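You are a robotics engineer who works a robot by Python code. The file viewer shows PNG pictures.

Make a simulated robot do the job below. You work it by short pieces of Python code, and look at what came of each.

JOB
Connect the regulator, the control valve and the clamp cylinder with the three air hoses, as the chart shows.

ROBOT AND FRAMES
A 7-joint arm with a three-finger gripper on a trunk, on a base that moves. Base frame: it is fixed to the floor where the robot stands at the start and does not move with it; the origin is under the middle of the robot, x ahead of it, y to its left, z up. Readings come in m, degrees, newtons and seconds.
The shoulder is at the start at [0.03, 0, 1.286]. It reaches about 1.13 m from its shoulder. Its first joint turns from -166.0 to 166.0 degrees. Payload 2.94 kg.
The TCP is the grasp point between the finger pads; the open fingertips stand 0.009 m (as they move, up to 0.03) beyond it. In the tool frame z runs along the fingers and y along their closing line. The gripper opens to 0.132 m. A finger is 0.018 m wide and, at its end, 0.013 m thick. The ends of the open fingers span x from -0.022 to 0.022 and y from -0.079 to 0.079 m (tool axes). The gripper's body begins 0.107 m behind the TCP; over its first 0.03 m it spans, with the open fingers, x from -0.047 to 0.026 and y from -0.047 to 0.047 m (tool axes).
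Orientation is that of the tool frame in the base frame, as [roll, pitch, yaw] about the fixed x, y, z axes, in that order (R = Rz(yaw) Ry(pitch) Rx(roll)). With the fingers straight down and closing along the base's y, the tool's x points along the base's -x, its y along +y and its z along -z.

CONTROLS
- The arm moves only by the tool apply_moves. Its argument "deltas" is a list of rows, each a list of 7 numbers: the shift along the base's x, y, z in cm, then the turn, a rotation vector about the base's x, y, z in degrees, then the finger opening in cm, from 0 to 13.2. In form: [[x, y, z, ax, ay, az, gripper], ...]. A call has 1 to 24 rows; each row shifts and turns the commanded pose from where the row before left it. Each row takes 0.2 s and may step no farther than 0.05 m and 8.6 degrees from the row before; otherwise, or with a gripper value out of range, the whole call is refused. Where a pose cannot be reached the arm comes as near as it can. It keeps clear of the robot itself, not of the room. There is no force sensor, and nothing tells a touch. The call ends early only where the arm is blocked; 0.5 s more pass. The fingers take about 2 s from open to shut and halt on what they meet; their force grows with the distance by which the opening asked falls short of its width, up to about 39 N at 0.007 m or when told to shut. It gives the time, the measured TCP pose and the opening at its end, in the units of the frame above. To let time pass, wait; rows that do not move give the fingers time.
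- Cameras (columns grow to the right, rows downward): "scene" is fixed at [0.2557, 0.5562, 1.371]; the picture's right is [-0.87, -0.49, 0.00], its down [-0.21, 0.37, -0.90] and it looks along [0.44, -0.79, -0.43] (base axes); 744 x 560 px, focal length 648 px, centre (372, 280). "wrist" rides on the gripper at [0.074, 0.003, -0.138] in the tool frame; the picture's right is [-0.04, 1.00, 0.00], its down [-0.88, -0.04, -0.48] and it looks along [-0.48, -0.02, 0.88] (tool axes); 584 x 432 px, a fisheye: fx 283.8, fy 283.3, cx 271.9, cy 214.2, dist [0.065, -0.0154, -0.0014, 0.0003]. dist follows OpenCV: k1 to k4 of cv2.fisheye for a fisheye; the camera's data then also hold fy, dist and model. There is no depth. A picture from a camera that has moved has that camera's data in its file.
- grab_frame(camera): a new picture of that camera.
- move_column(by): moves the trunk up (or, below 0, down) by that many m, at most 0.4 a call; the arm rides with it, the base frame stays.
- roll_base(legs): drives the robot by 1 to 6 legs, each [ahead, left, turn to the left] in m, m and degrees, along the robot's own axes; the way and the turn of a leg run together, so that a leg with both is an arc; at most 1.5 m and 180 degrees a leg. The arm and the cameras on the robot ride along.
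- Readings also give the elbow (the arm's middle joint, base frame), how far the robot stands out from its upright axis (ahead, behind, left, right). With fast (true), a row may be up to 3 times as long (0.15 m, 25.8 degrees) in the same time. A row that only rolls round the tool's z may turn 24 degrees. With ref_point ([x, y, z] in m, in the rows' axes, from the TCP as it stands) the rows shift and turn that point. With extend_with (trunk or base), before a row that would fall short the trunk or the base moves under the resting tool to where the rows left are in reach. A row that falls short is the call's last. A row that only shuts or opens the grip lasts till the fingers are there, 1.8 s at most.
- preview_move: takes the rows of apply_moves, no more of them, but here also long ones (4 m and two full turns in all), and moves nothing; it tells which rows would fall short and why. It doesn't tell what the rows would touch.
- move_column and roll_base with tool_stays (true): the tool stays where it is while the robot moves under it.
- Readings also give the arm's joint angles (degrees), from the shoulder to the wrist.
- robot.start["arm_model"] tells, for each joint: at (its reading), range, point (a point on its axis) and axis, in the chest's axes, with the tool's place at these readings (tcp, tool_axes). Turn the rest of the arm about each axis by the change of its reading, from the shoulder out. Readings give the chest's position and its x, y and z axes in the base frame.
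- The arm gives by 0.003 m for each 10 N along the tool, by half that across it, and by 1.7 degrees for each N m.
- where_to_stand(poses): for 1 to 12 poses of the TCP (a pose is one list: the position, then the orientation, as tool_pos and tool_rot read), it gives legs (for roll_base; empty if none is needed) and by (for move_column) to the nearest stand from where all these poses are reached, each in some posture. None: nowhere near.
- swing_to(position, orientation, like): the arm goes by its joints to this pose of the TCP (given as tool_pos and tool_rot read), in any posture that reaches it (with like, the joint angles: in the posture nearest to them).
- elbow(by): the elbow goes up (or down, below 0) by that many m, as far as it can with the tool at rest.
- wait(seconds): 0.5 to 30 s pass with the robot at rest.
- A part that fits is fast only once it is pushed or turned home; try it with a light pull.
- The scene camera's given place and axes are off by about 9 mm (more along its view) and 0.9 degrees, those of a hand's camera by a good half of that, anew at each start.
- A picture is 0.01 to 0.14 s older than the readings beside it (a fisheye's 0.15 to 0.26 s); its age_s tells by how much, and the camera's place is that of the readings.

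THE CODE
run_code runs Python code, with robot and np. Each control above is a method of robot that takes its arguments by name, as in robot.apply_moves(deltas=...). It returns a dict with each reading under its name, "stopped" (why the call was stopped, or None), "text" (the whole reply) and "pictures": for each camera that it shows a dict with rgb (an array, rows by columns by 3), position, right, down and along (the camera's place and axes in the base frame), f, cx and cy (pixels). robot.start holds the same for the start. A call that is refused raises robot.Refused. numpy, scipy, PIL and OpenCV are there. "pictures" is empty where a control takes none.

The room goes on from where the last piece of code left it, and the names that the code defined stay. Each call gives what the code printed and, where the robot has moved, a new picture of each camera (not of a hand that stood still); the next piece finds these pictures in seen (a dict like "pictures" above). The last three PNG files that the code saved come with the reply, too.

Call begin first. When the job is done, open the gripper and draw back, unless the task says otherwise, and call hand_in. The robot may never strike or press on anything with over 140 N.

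Request:
begin()

```text
The code runs in /workdir/runs/start0.
t: 0.0
tool_pos: [0.3776, -0.3199, 1.2185]
tool_rot: [-180.0, -0.1, -180.0]
opening: 0.1322
joint angles: [42.8, 0.6, 18.7, 108.3, 0.1, 52.4, -42.9]
elbow: [0.1152, -0.0809, 1.7079]
trunk travel left (down, up): [-0.35, 0.19]
robot x, y, heading: [0.0005, 0.0005, -0.0]
stands out: [0.443, 0.27, 0.27, 0.408]
chest position: [0.003, -0.0007, 1.2845]
chest axes: [[1.0, 0.0, -0.0027], [0.0, 1.0, 0.0011], [0.0027, -0.0011, 1.0]]
at 0 s; pictures: scene, wrist
```

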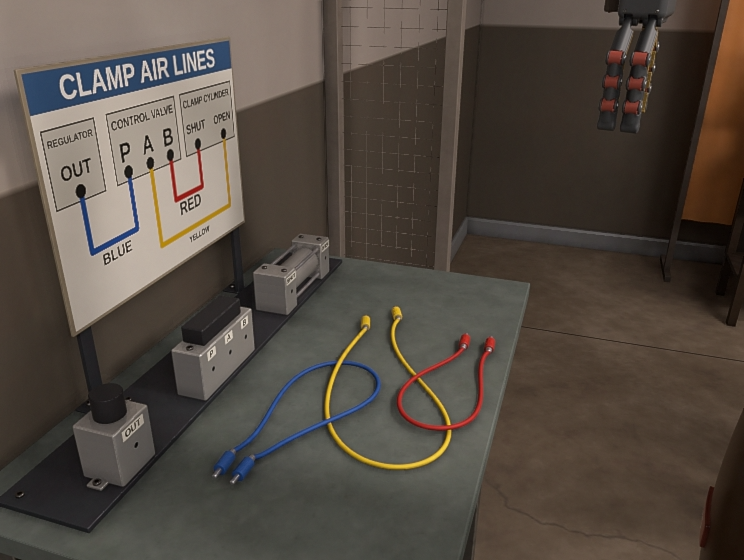

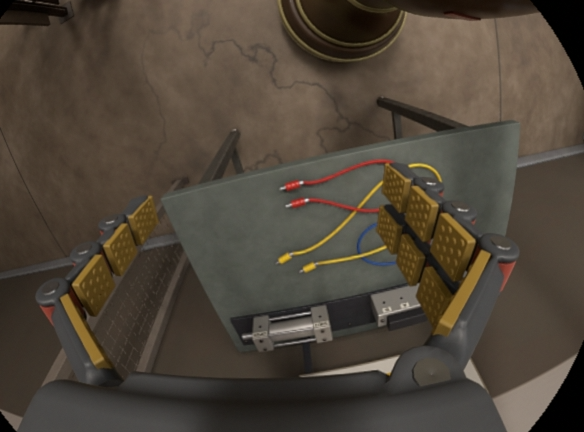

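```python
import numpy as np, cv2
from PIL import Image
s=robot.start
for k,v in s.items():
    if k!='pictures': print(k,v)
for c,p in s['pictures'].items():
    print(c,{k:v for k,v in p.items() if k!='rgb'})
im=s['pictures']['scene']['rgb']
Image.fromarray(im).resize((1488,1120),Image.BICUBIC).save('a.png')
```

```text
stopped None
text t: 0.0
tool_pos: [0.3776, -0.3199, 1.2185]
tool_rot: [-180.0, -0.1, -180.0]
opening: 0.1322
joint angles: [42.8, 0.6, 18.7, 108.3, 0.1, 52.4, -42.9]
elbow: [0.1152, -0.0809, 1.7079]
trunk travel left (down, up): [-0.35, 0.19]
robot x, y, heading: [0.0005, 0.0005, -0.0]
stands out: [0.443, 0.27, 0.27, 0.408]
chest position: [0.003, -0.0007, 1.2845]
chest axes: [[1.0, 0.0, -0.0027], [0.0, 1.0, 0.0011], [0.0027, -0.0011, 1.0]]
t 0.0
tool_pos [0.3776, -0.3199, 1.2185]
tool_rot [-180.0, -0.1, -180.0]
opening 0.1322
joint angles [42.8, 0.6, 18.7, 108.3, 0.1, 52.4, -42.9]
elbow [0.1152, -0.0809, 1.7079]
trunk travel left (down, up) [-0.35, 0.19]
robot x, y, heading [0.0005, 0.0005, -0.0]
stands out [0.443, 0.27, 0.27, 0.408]
chest position [0.003, -0.0007, 1.2845]
chest axes [[1.0, 0.0, -0.0027], [0.0, 1.0, 0.0011], [0.0027, -0.0011, 1.0]]
arm_model {'at': [42.83, 0.61, 18.67, 108.27, 0.07, 52.36, -42.87], 'range': [[-164.0, 164.0], [-84.0, 118.0], [-26.0, 95.0], [2.0, 147.0], [-164.0, 164.0], [-115.0, 115.0], [-172.0, 172.0]], 'point': [[0.027, 0.0012, -0.1769], [0.0265, 0.0015, 0.0011], [0.0276, 0.0001, 0.2247], [0.11, -0.0766, 0.4224], [0.2055, -0.165, 0.3752], [0.3692, -0.3165, 0.2047], [0.3695, -0.3166, 0.1347]], 'axis': [[0.0027, -0.0011, -1.0], [0.6798, 0.7334, 0.001], [0.6798, 0.7334, 0.001], [0.6798, 0.7334, 0.001], [0.5831, -0.5396, -0.6073], [0.6803, 0.7329, 0.0021], [0.0045, -0.0014, -1.0]], 'slides': [False, False, False, False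, False, False, False], 'tcp': [0.3704, -0.3169, -0.0633], 'tool_axes': [[-1.0, 0.0001, -0.0045], [0.0001, 1.0, -0.0014], [0.0045, -0.0014, -1.0]]}
scene {'position': array([0.2557, 0.5562, 1.371 ]), 'right': array([-0.8742, -0.4856,  0.    ]), 'down': array([-0.2075,  0.3736, -0.9041]), 'along': array([ 0.439 , -0.7903, -0.4274]), 'f': 648.5, 'cx': 372.0, 'cy': 280.0, 'age_s': 0.033}
wrist {'position': array([ 0.3039, -0.3181,  1.356 ]), 'right': array([0.0439, 0.9991, 0.0017]), 'down': array([ 0.879 , -0.0395,  0.4752]), 'along': array([ 0.4748, -0.0193, -0.8799]), 'f': 283.8, 'cx': 271.9, 'cy': 214.2, 'fy': 283.3, 'dist': array([ 0.065 , -0.0154, -0.0014,  0.0003]), 'model': 'fisheye', 'age_s': 0.196}
at 0 s; pictures: a.png
```

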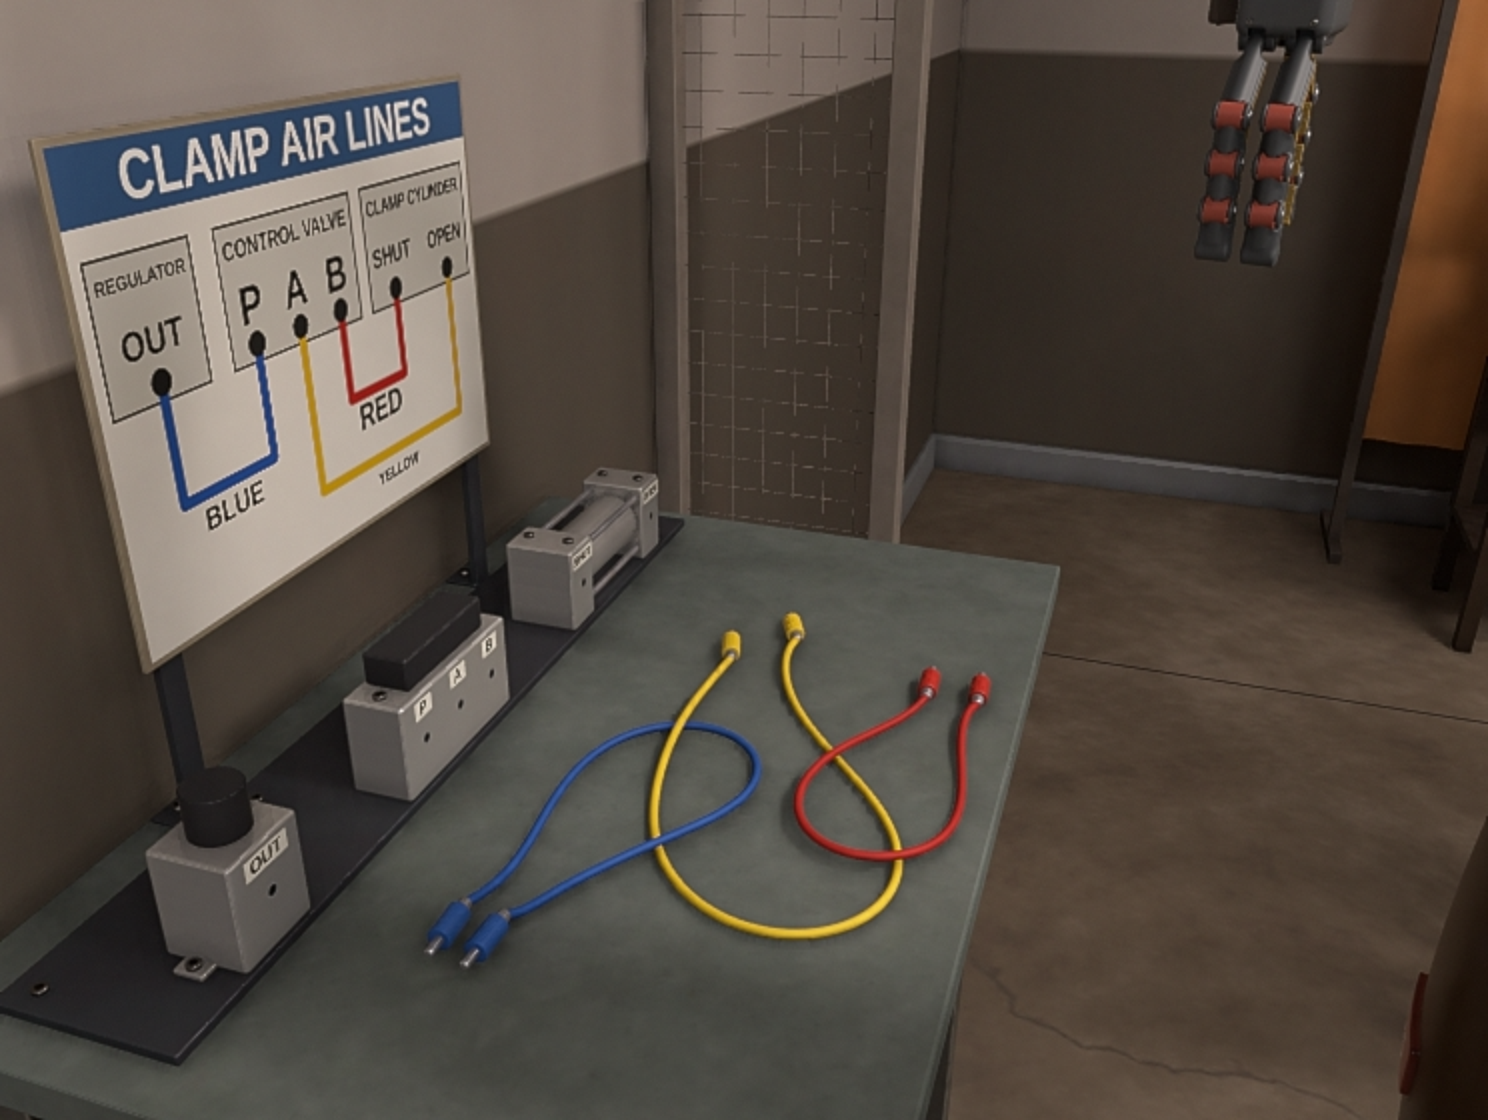

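```python
from scipy.spatial.transform import Rotation as Rot
from scipy.optimize import least_squares
np.set_printoptions(precision=4,suppress=True)
def camR(p): return np.array([p['right'],p['down'],p['along']]).T
def ray(p,u,v):
    if p.get('model')=='fisheye':
        K=np.array([[p['f'],0,p['cx']],[0,p['fy'],p['cy']],[0,0,1.]])
        x=(u-p['cx'])/p['f']; y=(v-p['cy'])/p['fy']
        td=np.hypot(x,y); th=td; k=p['dist']
        for i in range(20):
            th=td/(1+k[0]*th**2+k[1]*th**4+k[2]*th**6+k[3]*th**8)
        d=np.array([x/td*np.sin(th),y/td*np.sin(th),np.cos(th)]) if td>1e-9 else np.array([0,0,1.])
    else:
        d=np.array([(u-p['cx'])/p['f'],(v-p['cy'])/p['f'],1.]); d/=np.linalg.norm(d)
    return np.array(p['position']),camR(p)@d
def proj(p,X):
    X=np.asarray(X,float)
    c=(X-p['position'])@camR(p)
    if p.get('model')=='fisheye':
        r=np.hypot(c[...,0],c[...,1])+1e-12; th=np.arctan2(r,c[...,2]); k=p['dist']
        td=th*(1+k[0]*th**2+k[1]*th**4+k[2]*th**6+k[3]*th**8)
        return np.stack([p['cx']+p['f']*td*c[...,0]/r,p['cy']+p['fy']*td*c[...,1]/r],-1)
    return np.stack([p['cx']+p['f']*c[...,0]/c[...,2],p['cy']+p['f']*c[...,1]/c[...,2]],-1)
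def tri(obs):
    A=np.zeros((3,3));b=np.zeros(3)
    for p,u,v in obs:
        o,d=ray(p,u,v);M=np.eye(3)-np.outer(d,d);A+=M;b+=M@o
    X=np.linalg.solve(A,b)
    return X,[np.round(proj(p,X)-[u,v],1) for p,u,v in obs]
def onz(p,u,v,z):
    o,d=ray(p,u,v);return o+d*(z-o[2])/d[2]
S0=s['pictures']['scene'];W0=s['pictures']['wrist']
for n,a,b in [('r1',(465,341),(297,203)),('r2',(490,344),(291,186)),('y1',(365,322),(309,267)),('y2',(396,313),(286,258)),('corner',(529,283),(163,199))]:
    print(n,tri([(S0,*a),(W0,*b)]))
```

```text
r1 (array([ 0.553 , -0.2784,  0.8523]), [array([0.2, 0.2]), array([0. , 0.1])])
r2 (array([ 0.5162, -0.2897,  0.8517]), [array([0.1, 0.1]), array([0. , 0.1])])
y1 (array([ 0.7161, -0.2508,  0.8547]), [array([0.5, 0.6]), array([0.1, 0.6])])
y2 (array([ 0.6862, -0.3028,  0.8553]), [array([0.3, 0.3]), array([0.1, 0.3])])
corner (array([ 0.5338, -0.5537,  0.8427]), [array([-0.4, -0.2]), array([-0. , -0.4])])
at 0 s; pictures: none, as the robot has not moved
```

```python
z=0.845
for n,a,zz in [('b1',(224,462),.853),('b2',(243,468),.853),('tab near edge',(470,560),z),('plate c1',(90,530),z+.005),('plate c2',(0,504),z+.005),('plate far',(342,260),z+.005),('reg bot',(124,486),.851),('reg bot2',(154,456),.851),('valve bot',(205,400),.851),('valve bot2',(254,351),.851),('cyl',(288,314),.851),('cyl2',(329,273),.851),('post',(238,288),.851),('post',(95,405),.851),('yloop',(400,467),.85),('blueloop',(378,385),.85),('redloop',(420,428),.85)]:
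    print(n,onz(S0,*a,zz))
Image.fromarray(W0['rgb']).resize((584*2,432*2),Image.BICUBIC).save('a.png')
```

```text
b1 [0.697  0.1192 0.853 ]
b2 [0.671  0.1164 0.853 ]
tab near edge [0.3955 0.1044 0.845 ]
plate c1 [0.752 0.264 0.85 ]
plate c2 [0.8676 0.2866 0.85  ]
plate far [ 0.8893 -0.4601  0.85  ]
reg bot [0.7705 0.2026 0.851 ]
reg bot2 [0.7786 0.1499 0.851 ]
valve bot [0.8028 0.035  0.851 ]
valve bot2 [ 0.8241 -0.0968  0.851 ]
cyl [ 0.8486 -0.219   0.851 ]
cyl2 [ 0.8773 -0.3927  0.851 ]
post [ 0.9874 -0.2564  0.851 ]
post [0.9233 0.1147 0.851 ]
yloop [0.5142 0.0235 0.85  ]
blueloop [ 0.6165 -0.1106  0.85  ]
redloop [ 0.5245 -0.053   0.85  ]
at 0 s; pictures: a.png
```

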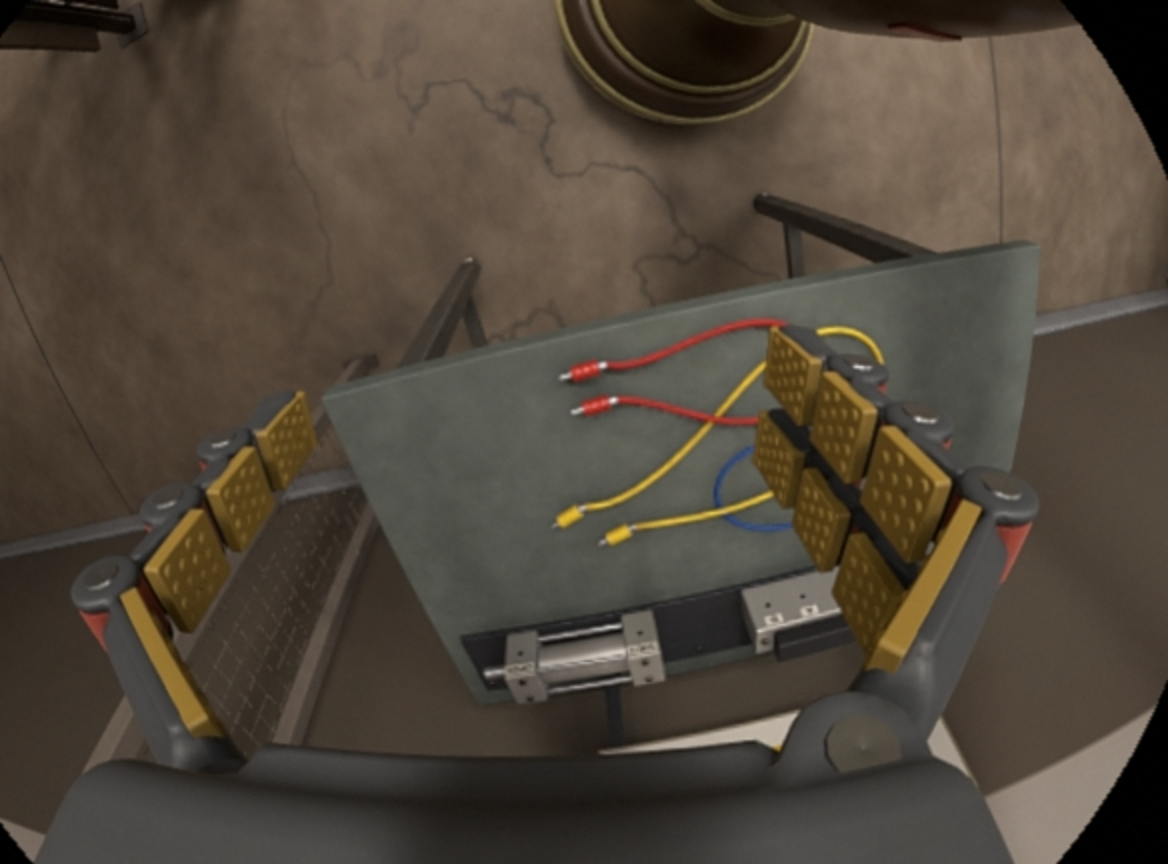

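```python
last=dict(s)
def Rof(r): return Rot.from_euler('xyz',r['tool_rot'],degrees=True).as_matrix()
def Pof(r): return np.array(r['tool_pos'])
def Rtool(yaw,pitch=0.,roll=0.):
    # yaw: heading of tool -x ; pitch>0: fingers tilt toward heading (forward)
    R0=np.diag([-1.,1,-1])
    return Rot.from_euler('z',yaw,degrees=True).as_matrix()@Rot.from_euler('y',-pitch,degrees=True).as_matrix()@Rot.from_euler('x',roll,degrees=True).as_matrix()@R0
grip=13.2
def rows_to(P,R,g=None,step=0.04,astep=7.,P0=None,R0=None):
    P0=Pof(last) if P0 is None else P0; R0=Rof(last) if R0 is None else R0
    g=grip if g is None else g
    d=np.array(P)-P0; rv=Rot.from_matrix(R@R0.T).as_rotvec(degrees=True)
    n=int(max(1,np.ceil(np.linalg.norm(d)/step),np.ceil(np.linalg.norm(rv)/astep)))
    return [[*(d*100/n),*(rv/n),g] for i in range(n)]
def do(rows,**kw):
    global last
    for i in range(0,len(rows),24):
        last=robot.apply_moves(deltas=[[float(x) for x in r] for r in rows[i:i+24]],**kw)
        if last['stopped']:
            print('STOPPED',last['stopped']);break
    return last
def go(P,R=None,g=None,step=0.04,astep=7.,**kw):
    global grip
    if g is not None: grip=g
    R=Rof(last) if R is None else R
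    do(rows_to(P,R,None,step,astep),**kw)
    e=Pof(last)-P; er=Rot.from_matrix(Rof(last)@R.T).as_rotvec(degrees=True)
    print('at',Pof(last),'err mm',np.round(e*1000,1),'rot err',np.round(er,1),'open',last['opening'],'t',last['t'])
    return last
shots={}
def snap(name,cam='wrist'):
    r=robot.grab_frame(camera=cam)
    p=r['pictures'][cam]; p['P']=Pof(last);p['R']=Rof(last); shots[name]=p
    return p
def crop(p,box,sc,fn,marks=None):
    x0,y0,x1,y1=box
    im=cv2.resize(p['rgb'][y0:y1,x0:x1],None,fx=sc,fy=sc,interpolation=cv2.INTER_CUBIC)
    im=np.ascontiguousarray(im)
    if marks is not None:
        for u,v in marks:
            c=(int(round((u-x0+.5)*sc-.5)),int(round((v-y0+.5)*sc-.5)))
            cv2.drawMarker(im,c,(0,255,0),cv2.MARKER_CROSS,9,1)
    if fn: Image.fromarray(im).save(fn)
    return im
print(robot.preview_move(deltas=rows_to([0.58,-0.15,1.08],Rtool(10)))['text'])
go([0.58,-0.15,1.08],Rtool(10))
r=robot.grab_frame(camera='wrist');print(r.keys());print(last['text'])
p=snap('v1');crop(p,(0,0,584,432),2,'a.png')
```

```text
every row is in reach
at [ 0.5772 -0.1494  1.0797] err mm [-2.8  0.6 -0.3] rot err [ 0.1 -0.2  0.1] open 0.1322 t 2.9
dict_keys(['stopped', 'text', 'taken', 'pictures'])
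t: 2.9
tool_pos: [0.5772, -0.1494, 1.0797]
tool_rot: [179.9, 0.2, -169.9]
opening: 0.1322
joint angles: [15.5, 19.3, 23.6, 95.6, 0.4, 41.1, -25.9]
elbow: [0.277, -0.071, 1.6333]
joints allow a turn about the tool's z of: [190.0, -140.0]
trunk travel left (down, up): [-0.35, 0.19]
robot x, y, heading: [0.0005, 0.0005, -0.0]
stands out: [0.638, 0.27, 0.271, 0.27]
chest position: [0.0064, 0.0003, 1.2861]
chest axes: [[1.0, 0.0, -0.0045], [0.0, 1.0, 0.0002], [0.0045, -0.0002, 1.0]]
at 3 s; pictures: scene, wrist, a.png
```

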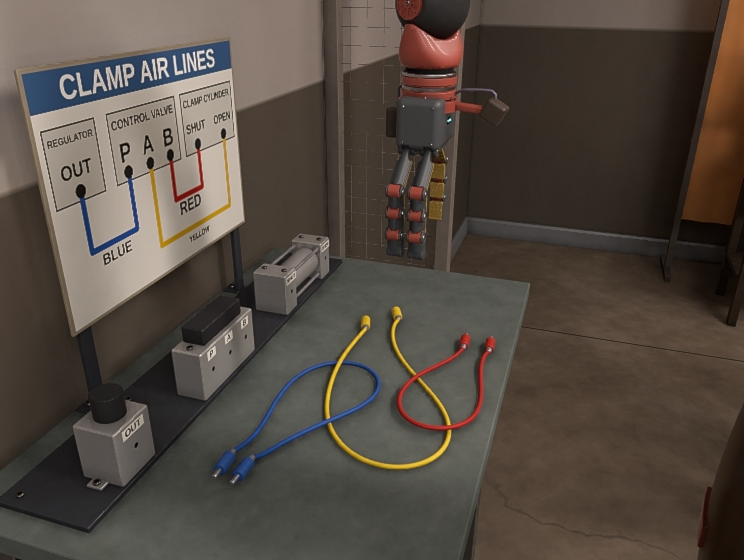

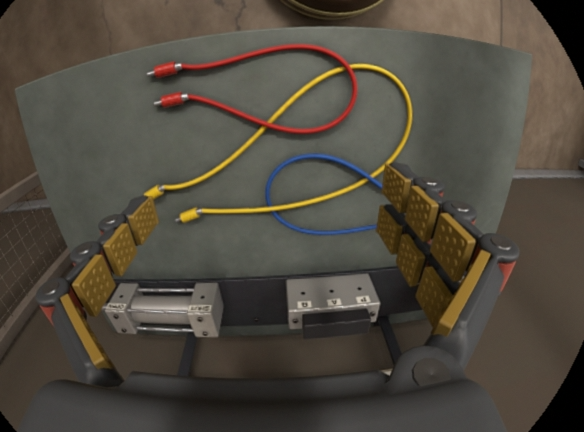

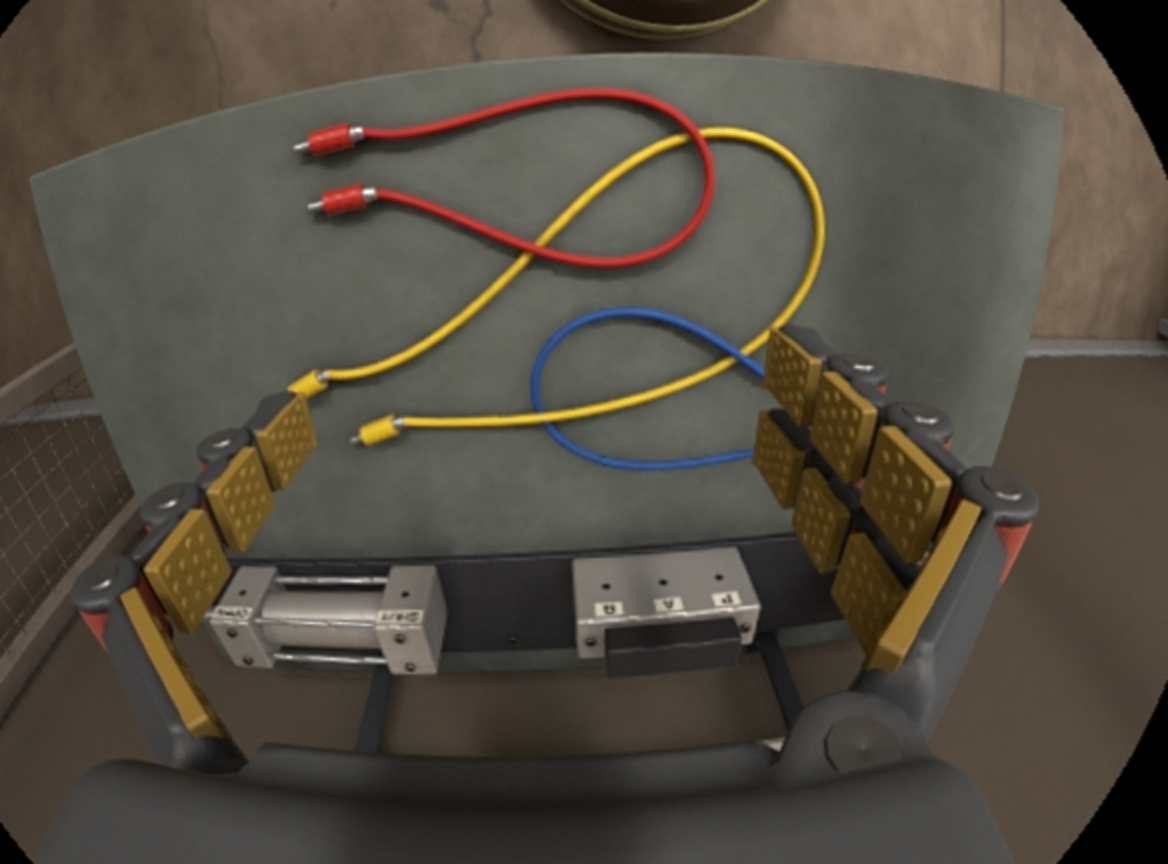

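```python
YAW=10.2
nn=np.array([np.cos(np.radians(YAW)),np.sin(np.radians(YAW)),0]); ll=np.array([-nn[1],nn[0],0]); zz=np.array([0,0,1.])
def T(a,b,c): return nn*a+ll*b+zz*c
def toT(X): return np.array([X@nn,X@ll,X[...,2]]).T
print(toT(np.array([[0.7705,0.2026,0],[0.8028,0.035,0],[0.8241,-0.0968,0],[0.8486,-0.219,0],[0.8773,-0.3927,0]])))
def view(name,P,R):
    go(P,R); 
    global last
    last=robot.wait(seconds=0.6)
    return snap(name)
view('c1',T(0.70,-0.17,0.97),Rtool(YAW,10))
view('c2',T(0.72,-0.45,0.97),Rtool(YAW,10))
view('c3',T(0.72,0.04,0.97),Rtool(YAW,10))
for i,n in enumerate(['c1','c2','c3']): crop(shots[n],(0,0,584,432),2,'abc'[i]+'.png')
```

```text
[[ 0.7942  0.063   0.    ]
 [ 0.7963 -0.1077  0.    ]
 [ 0.7939 -0.2412  0.    ]
 [ 0.7964 -0.3658  0.    ]
 [ 0.7939 -0.5419  0.    ]]
at [ 0.7195 -0.0426  0.9706] err mm [0.5 0.8 0.6] rot err [-0.1  0.4 -0. ] open 0.1322 t 4.7
at [ 0.7859 -0.3172  0.9717] err mm [-2.4 -1.8  1.7] rot err [-0.4 -0.1  0. ] open 0.1322 t 8.3
at [0.7016 0.1671 0.9709] err mm [0.1 0.2 0.9] rot err [ 0.  -0.1 -0.2] open 0.1322 t 12.5
at 13 s; pictures: scene, wrist, a.png, b.png, c.png
```

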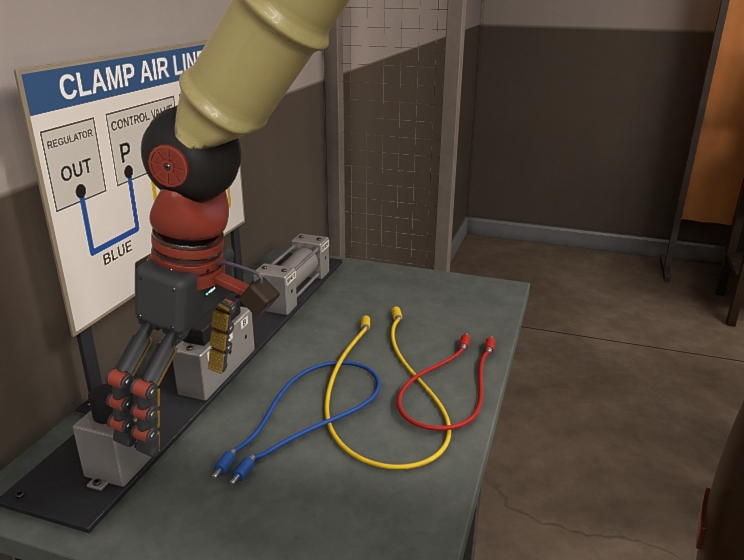

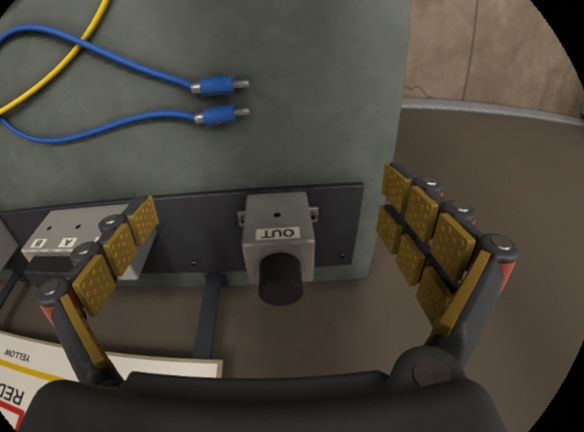

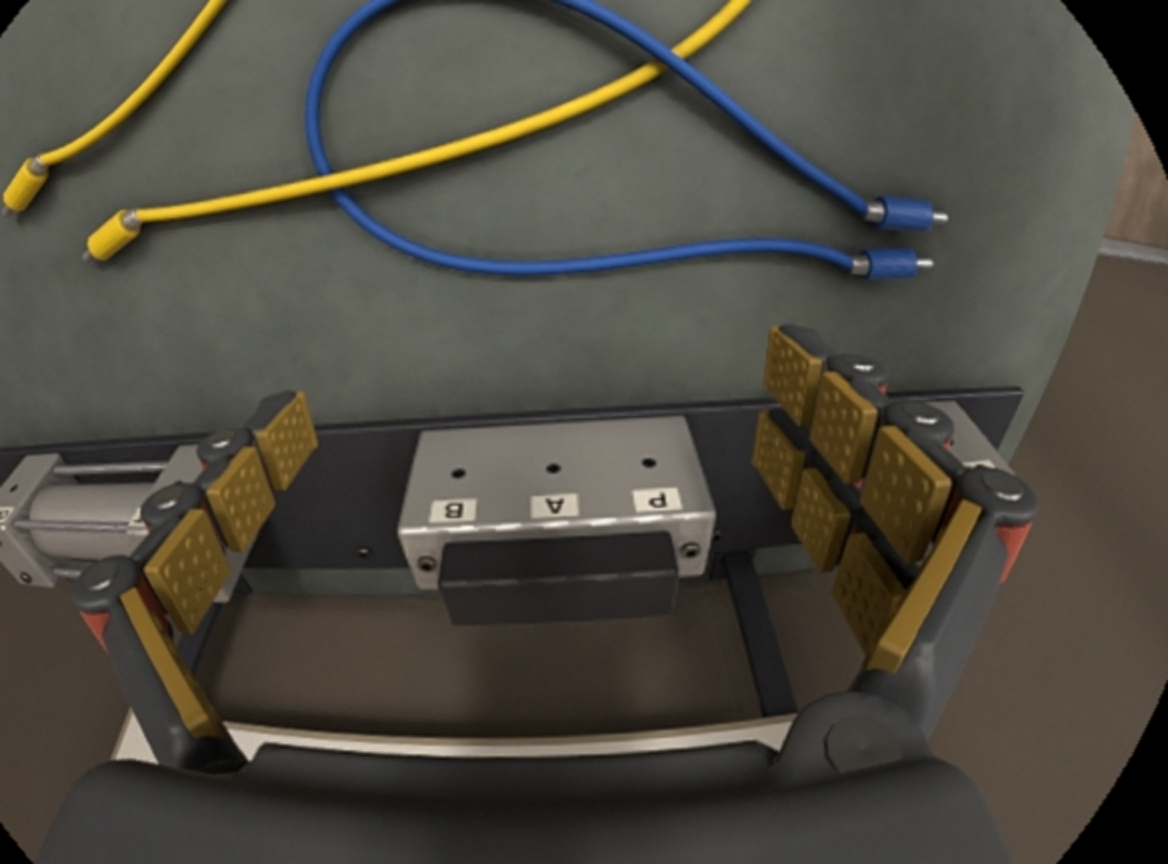

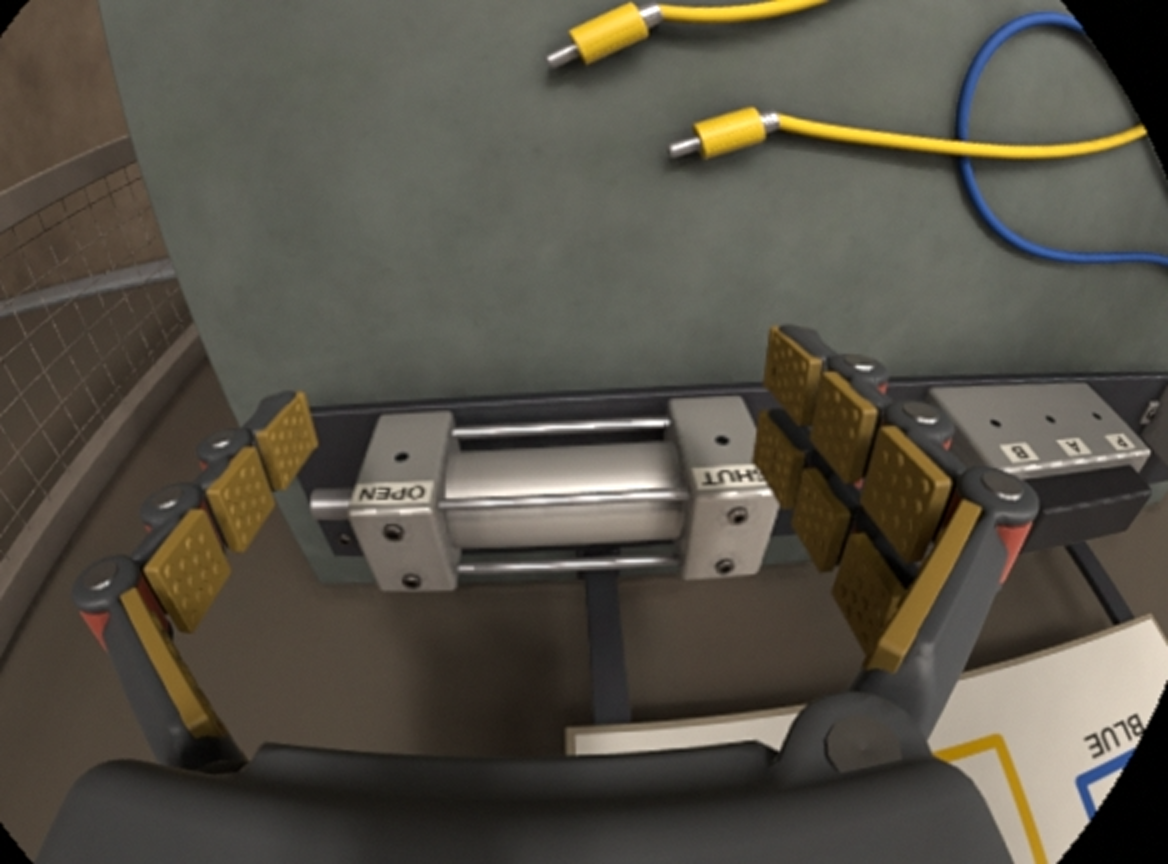

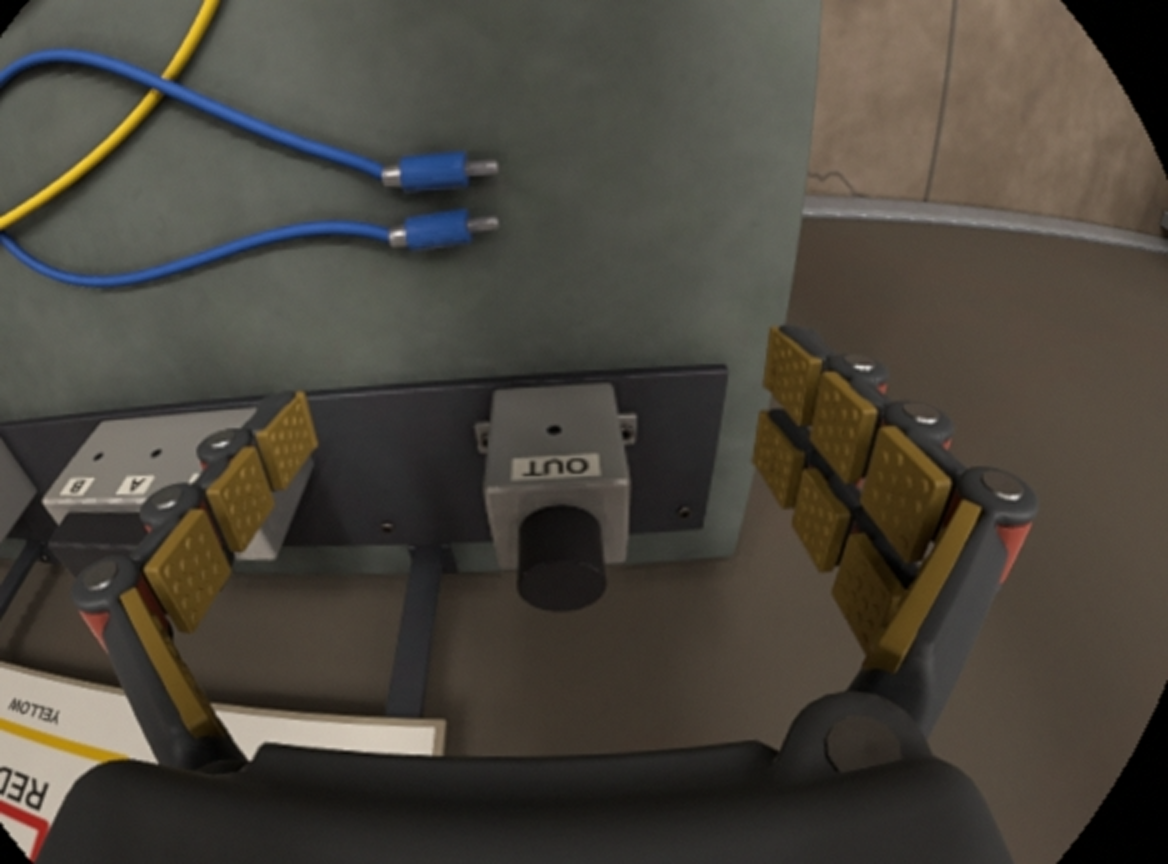

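```python
view('c4',T(0.72,0.03,0.93),Rtool(YAW,0))
view('c5',T(0.69,0.0,0.93),Rtool(YAW,35))
view('c6',T(0.68,-0.08,0.95),Rtool(YAW-40,15))
view('c7',T(0.73,-0.17,0.92),Rtool(YAW,0))
view('c8',T(0.72,-0.17,0.93),Rtool(YAW,35))
view('c9',T(0.68,-0.25,0.95),Rtool(YAW+40,15))
view('c10',T(0.69,-0.2,0.96),Rtool(YAW,10,25))
view('c11',T(0.69,-0.2,0.96),Rtool(YAW,10,-25))
view('c12',T(0.68,-0.33,0.95),Rtool(YAW-35,15))
view('c13',T(0.73,-0.385,0.92),Rtool(YAW,0))
view('c14',T(0.73,-0.52,0.92),Rtool(YAW,0))
view('c15',T(0.71,-0.45,0.93),Rtool(YAW,35))
view('c16',T(0.67,-0.48,0.96),Rtool(YAW+35,15))
def sheet(names,fn):
    ims=[shots[n]['rgb'] for n in names]
    while len(ims)%3: ims.append(ims[0]*0)
    Image.fromarray(np.vstack([np.hstack(ims[i:i+3]) for i in range(0,len(ims),3)])).save(fn)
sheet(['c4','c5','c6','c7','c8','c9'],'a.png');sheet(['c10','c11','c12','c13','c14','c15','c16'],'b.png')
```

```text
at [0.7067 0.1572 0.9295] err mm [ 3.4  0.2 -0.5] rot err [-0.1 -0.  -0. ] open 0.1322 t 14.7
at [0.6756 0.1219 0.9289] err mm [-3.5 -0.3 -1.1] rot err [0.1 0.1 0. ] open 0.1322 t 17.9
at [0.6848 0.0426 0.9522] err mm [1.4 0.9 2.2] rot err [-0.  -0.1 -0.3] open 0.1322 t 20.6
at [0.7017 0.0179 0.9422] err mm [-46.9  55.9  22.2] rot err [ -2.8 -11.6 -28.4] open 0.1322 t 22.8
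at [ 0.7389 -0.0384  0.9276] err mm [ 0.2  1.4 -2.4] rot err [-0.   0.2  0.1] open 0.1322 t 25.8
at [ 0.7136 -0.1253  0.9499] err mm [ 0.1  0.3 -0.1] rot err [ 0.3 -0.1 -0.4] open 0.1322 t 28.9
at [ 0.7159 -0.0751  0.9615] err mm [ 1.4 -0.4  1.5] rot err [-0.   0.1  0.3] open 0.1322 t 31.2
at [ 0.7152 -0.074   0.959 ] err mm [ 0.7  0.7 -1. ] rot err [-0.1 -0.2 -0. ] open 0.1322 t 34.5
at [ 0.7274 -0.2066  0.9502] err mm [-0.3 -2.2  0.2] rot err [-0.   0.   0.1] open 0.1322 t 37.2
at [ 0.7864 -0.2473  0.9202] err mm [-0.2  2.3  0.2] rot err [ 0.1  0.3 -0.2] open 0.1322 t 39.6
at [ 0.8114 -0.3802  0.9226] err mm [0.9 2.3 2.6] rot err [ 0.2 -0.2  0.3] open 0.1322 t 41.9
at [ 0.7758 -0.3119  0.9315] err mm [-2.7  5.3  1.5] rot err [-0.4 -0.3 -0.4] open 0.1322 t 44.4
at [ 0.7444 -0.3531  0.9591] err mm [-0.   0.7 -0.9] rot err [-0.1 -0.1 -0.2] open 0.1322 t 46.6
at 47 s; pictures: scene, wrist, a.png, b.png
```

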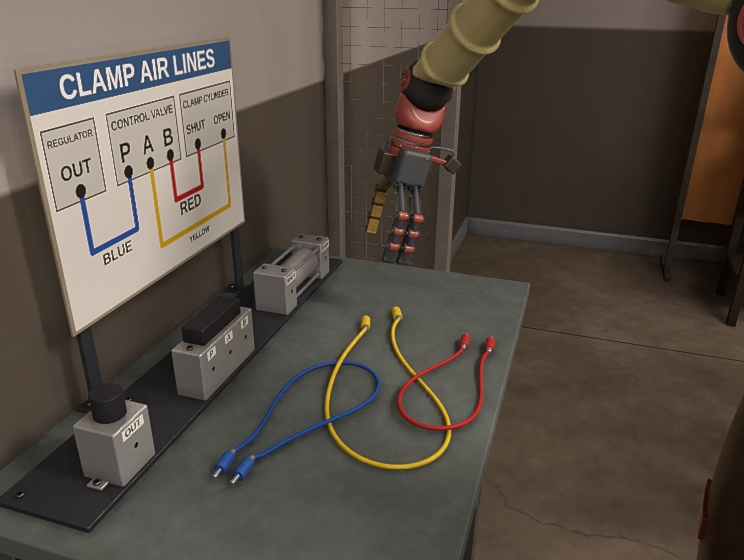

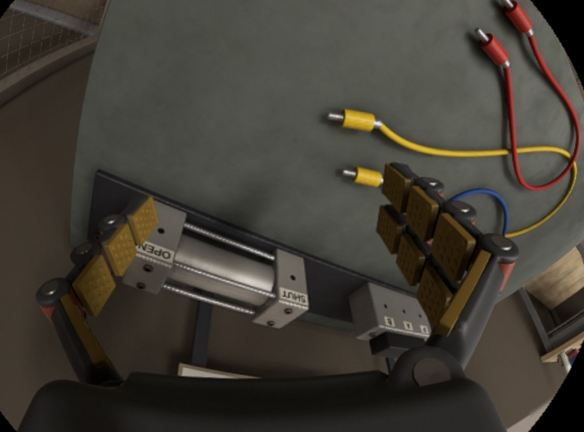

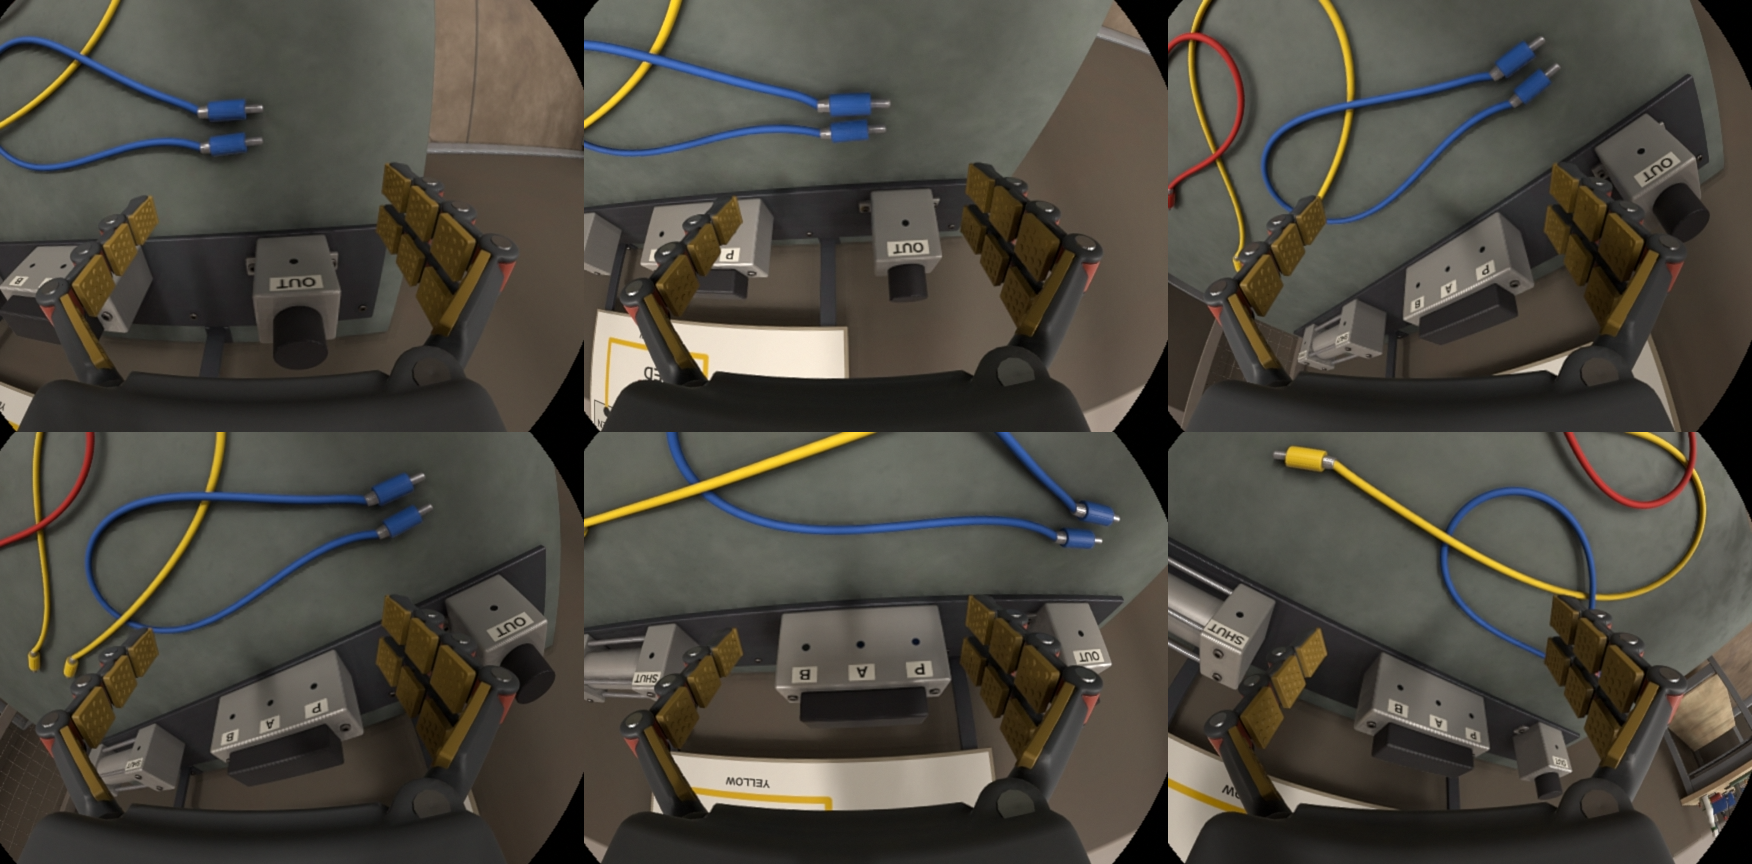

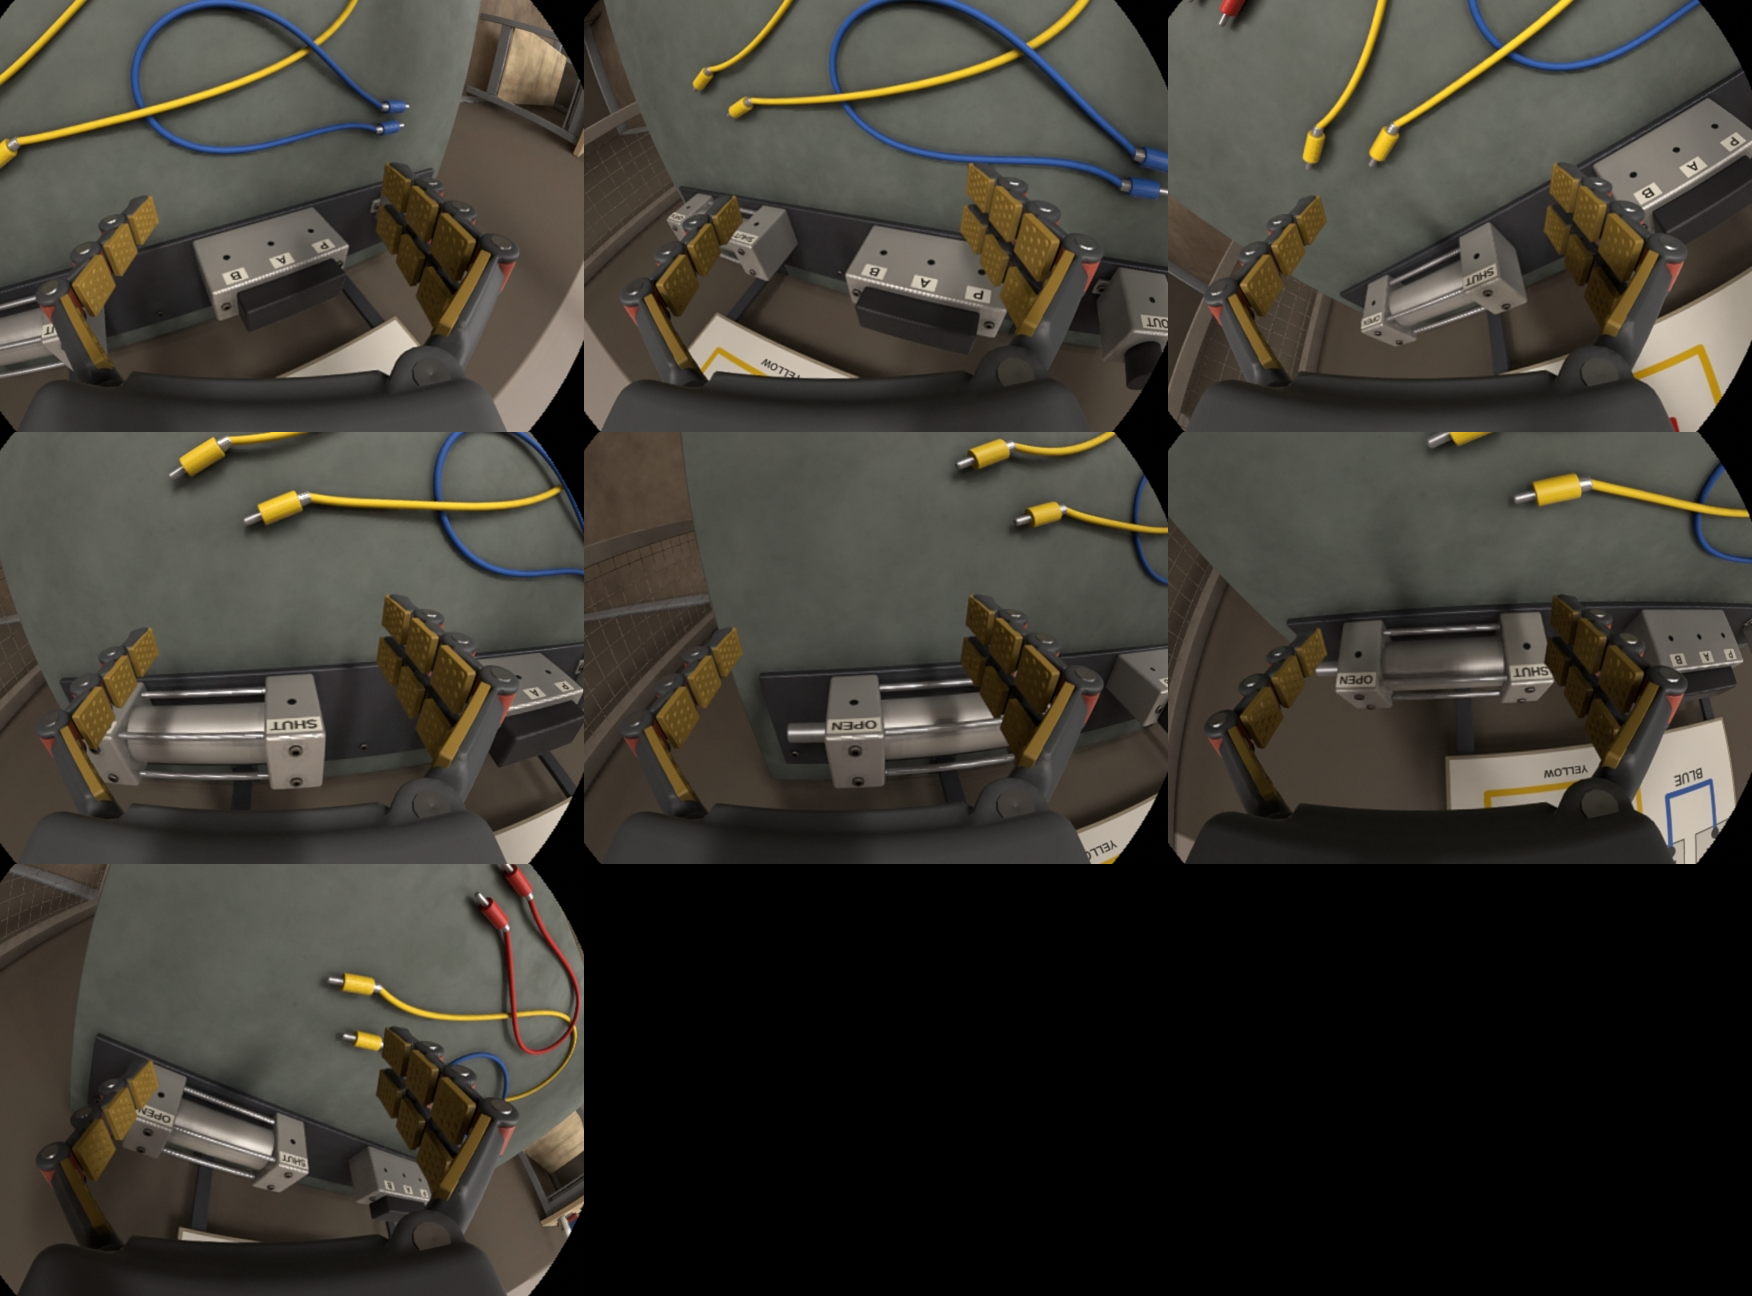

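```python
def blob(p,u,v,rad=7,search=5):
    g=p['rgb'].astype(float).mean(2)
    gs=cv2.GaussianBlur(g,(0,0),1.2)
    u0,v0=int(round(u)),int(round(v))
    if not(12<u0<g.shape[1]-12 and 12<v0<g.shape[0]-12): return None
    w=gs[v0-search:v0+search+1,u0-search:u0+search+1]
    j,i=np.unravel_index(w.argmin(),w.shape);u0+=i-search;v0+=j-search
    if not(rad<u0<g.shape[1]-rad-1 and rad<v0<g.shape[0]-rad-1): return None
    w=g[v0-rad:v0+rad+1,u0-rad:u0+rad+1]
    yy,xx=np.mgrid[-rad:rad+1,-rad:rad+1];rr=np.hypot(xx,yy)
    ring=(rr>rad-1.5)&(rr<=rad+.5)
    bg=np.median(w[ring]);sd=np.percentile(np.abs(w[ring]-bg),90)
    mn=gs[v0,u0]
    if bg-mn<0.35*bg or sd>0.2*bg: return None
    wt=np.clip((bg-w)/(bg-w.min())-0.2,0,0.6)*(rr<=rad-1)
    return np.array([u0+(wt*xx).sum()/wt.sum(),v0+(wt*yy).sum()/wt.sum(),wt.sum()/.6])
ini={'OUT':[('c3',277,215),('c5',322,222),('c6',473,151)],'P':[('c1',324,231),('c6',314,250),('c8',331,210)],'A':[('c1',276,234),('c6',279,269),('c8',276,212)],'B':[('c1',229,236),('c6',249,285),('c8',222,215)],'SHUT':[('c2',361,220),('c13',291,269),('c12',308,256)],'OPEN':[('c2',201,228),('c14',269,270),('c12',208,304)]}
ports={}
for k,o in ini.items():
    X,e=tri([(shots[n],u,v) for n,u,v in o]);ports[k]=X;print(k,toT(X),e)
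obs=[]
for n,p in shots.items():
    for k,X in ports.items():
        uv=proj(p,X);b=blob(p,*uv,rad=6)
        if b is not None and (X-p['position'])@p['along']>0: obs.append((n,k,b[:2],b[2]));
print(len(obs))
for n in shots:
    p=shots[n];print(n,(p['position']-p['P'])@p['R'],[(k,np.round(uv-proj(p,ports[k]),1).tolist()) for m,k,uv,a in obs if m==n])
```

```text
OUT [0.7809 0.0439 0.8936] [array([ 1.7, -0.5]), array([1.5, 1.1]), array([-3.3,  1.3])]
P [ 0.7893 -0.1228  0.8899] [array([-0.7,  0.7]), array([-0.3, -0.5]), array([ 0.9, -0. ])]
A [ 0.7902 -0.1693  0.8895] [array([-0.5,  0.2]), array([-0. , -0.2]), array([0.5, 0.1])]
B [ 0.79   -0.215   0.8903] [array([-0.4,  0.2]), array([-0. , -0.1]), array([ 0.4, -0.1])]
SHUT [ 0.7919 -0.3721  0.8916] [array([-0.5, -0.1]), array([ 0.7, -0.1]), array([-0.1,  0.2])]
OPEN [ 0.7976 -0.5241  0.8903] [array([1.1, 0.8]), array([-0.5,  1.7]), array([-1.2, -1.3])]
57
v1 [ 0.074   0.0023 -0.137 ] [('P', [2.4, -0.6]), ('A', [2.6, -0.4]), ('B', [2.5, -0.1]), ('SHUT', [-0.7, 0.2])]
c1 [ 0.0752  0.0025 -0.1375] [('P', [0.7, -0.7]), ('A', [0.7, -0.3]), ('B', [0.2, 0.2])]
c2 [ 0.0729  0.0016 -0.137 ] [('A', [6.0, -1.5]), ('B', [5.6, -1.0]), ('SHUT', [0.1, -0.1]), ('OPEN', [-1.8, -0.7])]
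c3 [ 0.0755  0.0025 -0.1372] [('OUT', [-2.0, 0.1]), ('A', [-3.3, -0.3]), ('B', [-2.3, 0.2])]
c4 [ 0.0756  0.0019 -0.1363] [('OUT', [-1.9, 1.1]), ('A', [-3.4, -0.2]), ('B', [-2.2, 0.5])]
c5 [ 0.0738  0.0016 -0.1374] [('OUT', [-2.5, -0.5]), ('B', [-1.2, 1.3])]
c6 [ 0.0735  0.002  -0.1378] [('OUT', [3.0, -1.5]), ('P', [0.1, -0.5]), ('A', [0.2, -0.1]), ('B', [0.6, -0.1])]
c7 [ 0.0744  0.0022 -0.136 ] [('OUT', [1.1, -1.5]), ('P', [-0.6, -1.1]), ('A', [-0.4, -0.7]), ('B', [-0.1, -0.3])]
c8 [ 0.0756  0.0006 -0.1386] [('OUT', [-1.7, -2.3]), ('P', [-0.5, -0.6]), ('A', [-0.5, 0.0]), ('B', [-0.9, 0.1]), ('SHUT', [-4.4, 0.3])]
c9 [ 0.0747  0.0021 -0.136 ] [('P', [0.1, -0.3]), ('A', [0.7, 0.5]), ('B', [0.1, 0.9]), ('SHUT', [-4.4, 0.0])]
c10 [ 0.073   0.0024 -0.1374] [('P', [2.2, -1.4]), ('A', [3.0, -1.2]), ('B', [2.6, -0.6])]
c11 [ 0.0753  0.0038 -0.1365] [('OUT', [1.1, 0.5]), ('A', [1.9, 0.5]), ('B', [1.3, 0.7]), ('SHUT', [-2.5, -0.4])]
c12 [ 0.0735  0.0025 -0.1376] [('P', [6.7, -4.9]), ('B', [6.9, -4.0]), ('SHUT', [0.3, -0.5]), ('OPEN', [-1.6, -0.2])]
c13 [ 0.0751  0.0039 -0.1375] [('SHUT', [-0.4, 0.4])]
c14 [ 0.0739  0.0024 -0.1366] [('OPEN', [1.0, -1.8])]
c15 [ 0.0747  0.0019 -0.1376] [('P', [4.4, -1.9]), ('A', [5.3, -1.4]), ('B', [4.9, -1.4]), ('SHUT', [-0.6, -1.0]), ('OPEN', [-2.0, 0.2])]
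c16 [ 0.075   0.0013 -0.1379] [('B', [2.0, 1.3]), ('SHUT', [-1.7, 1.2]), ('OPEN', [-1.8, 1.9])]
at 47 s; pictures: none, as the robot has not moved
```

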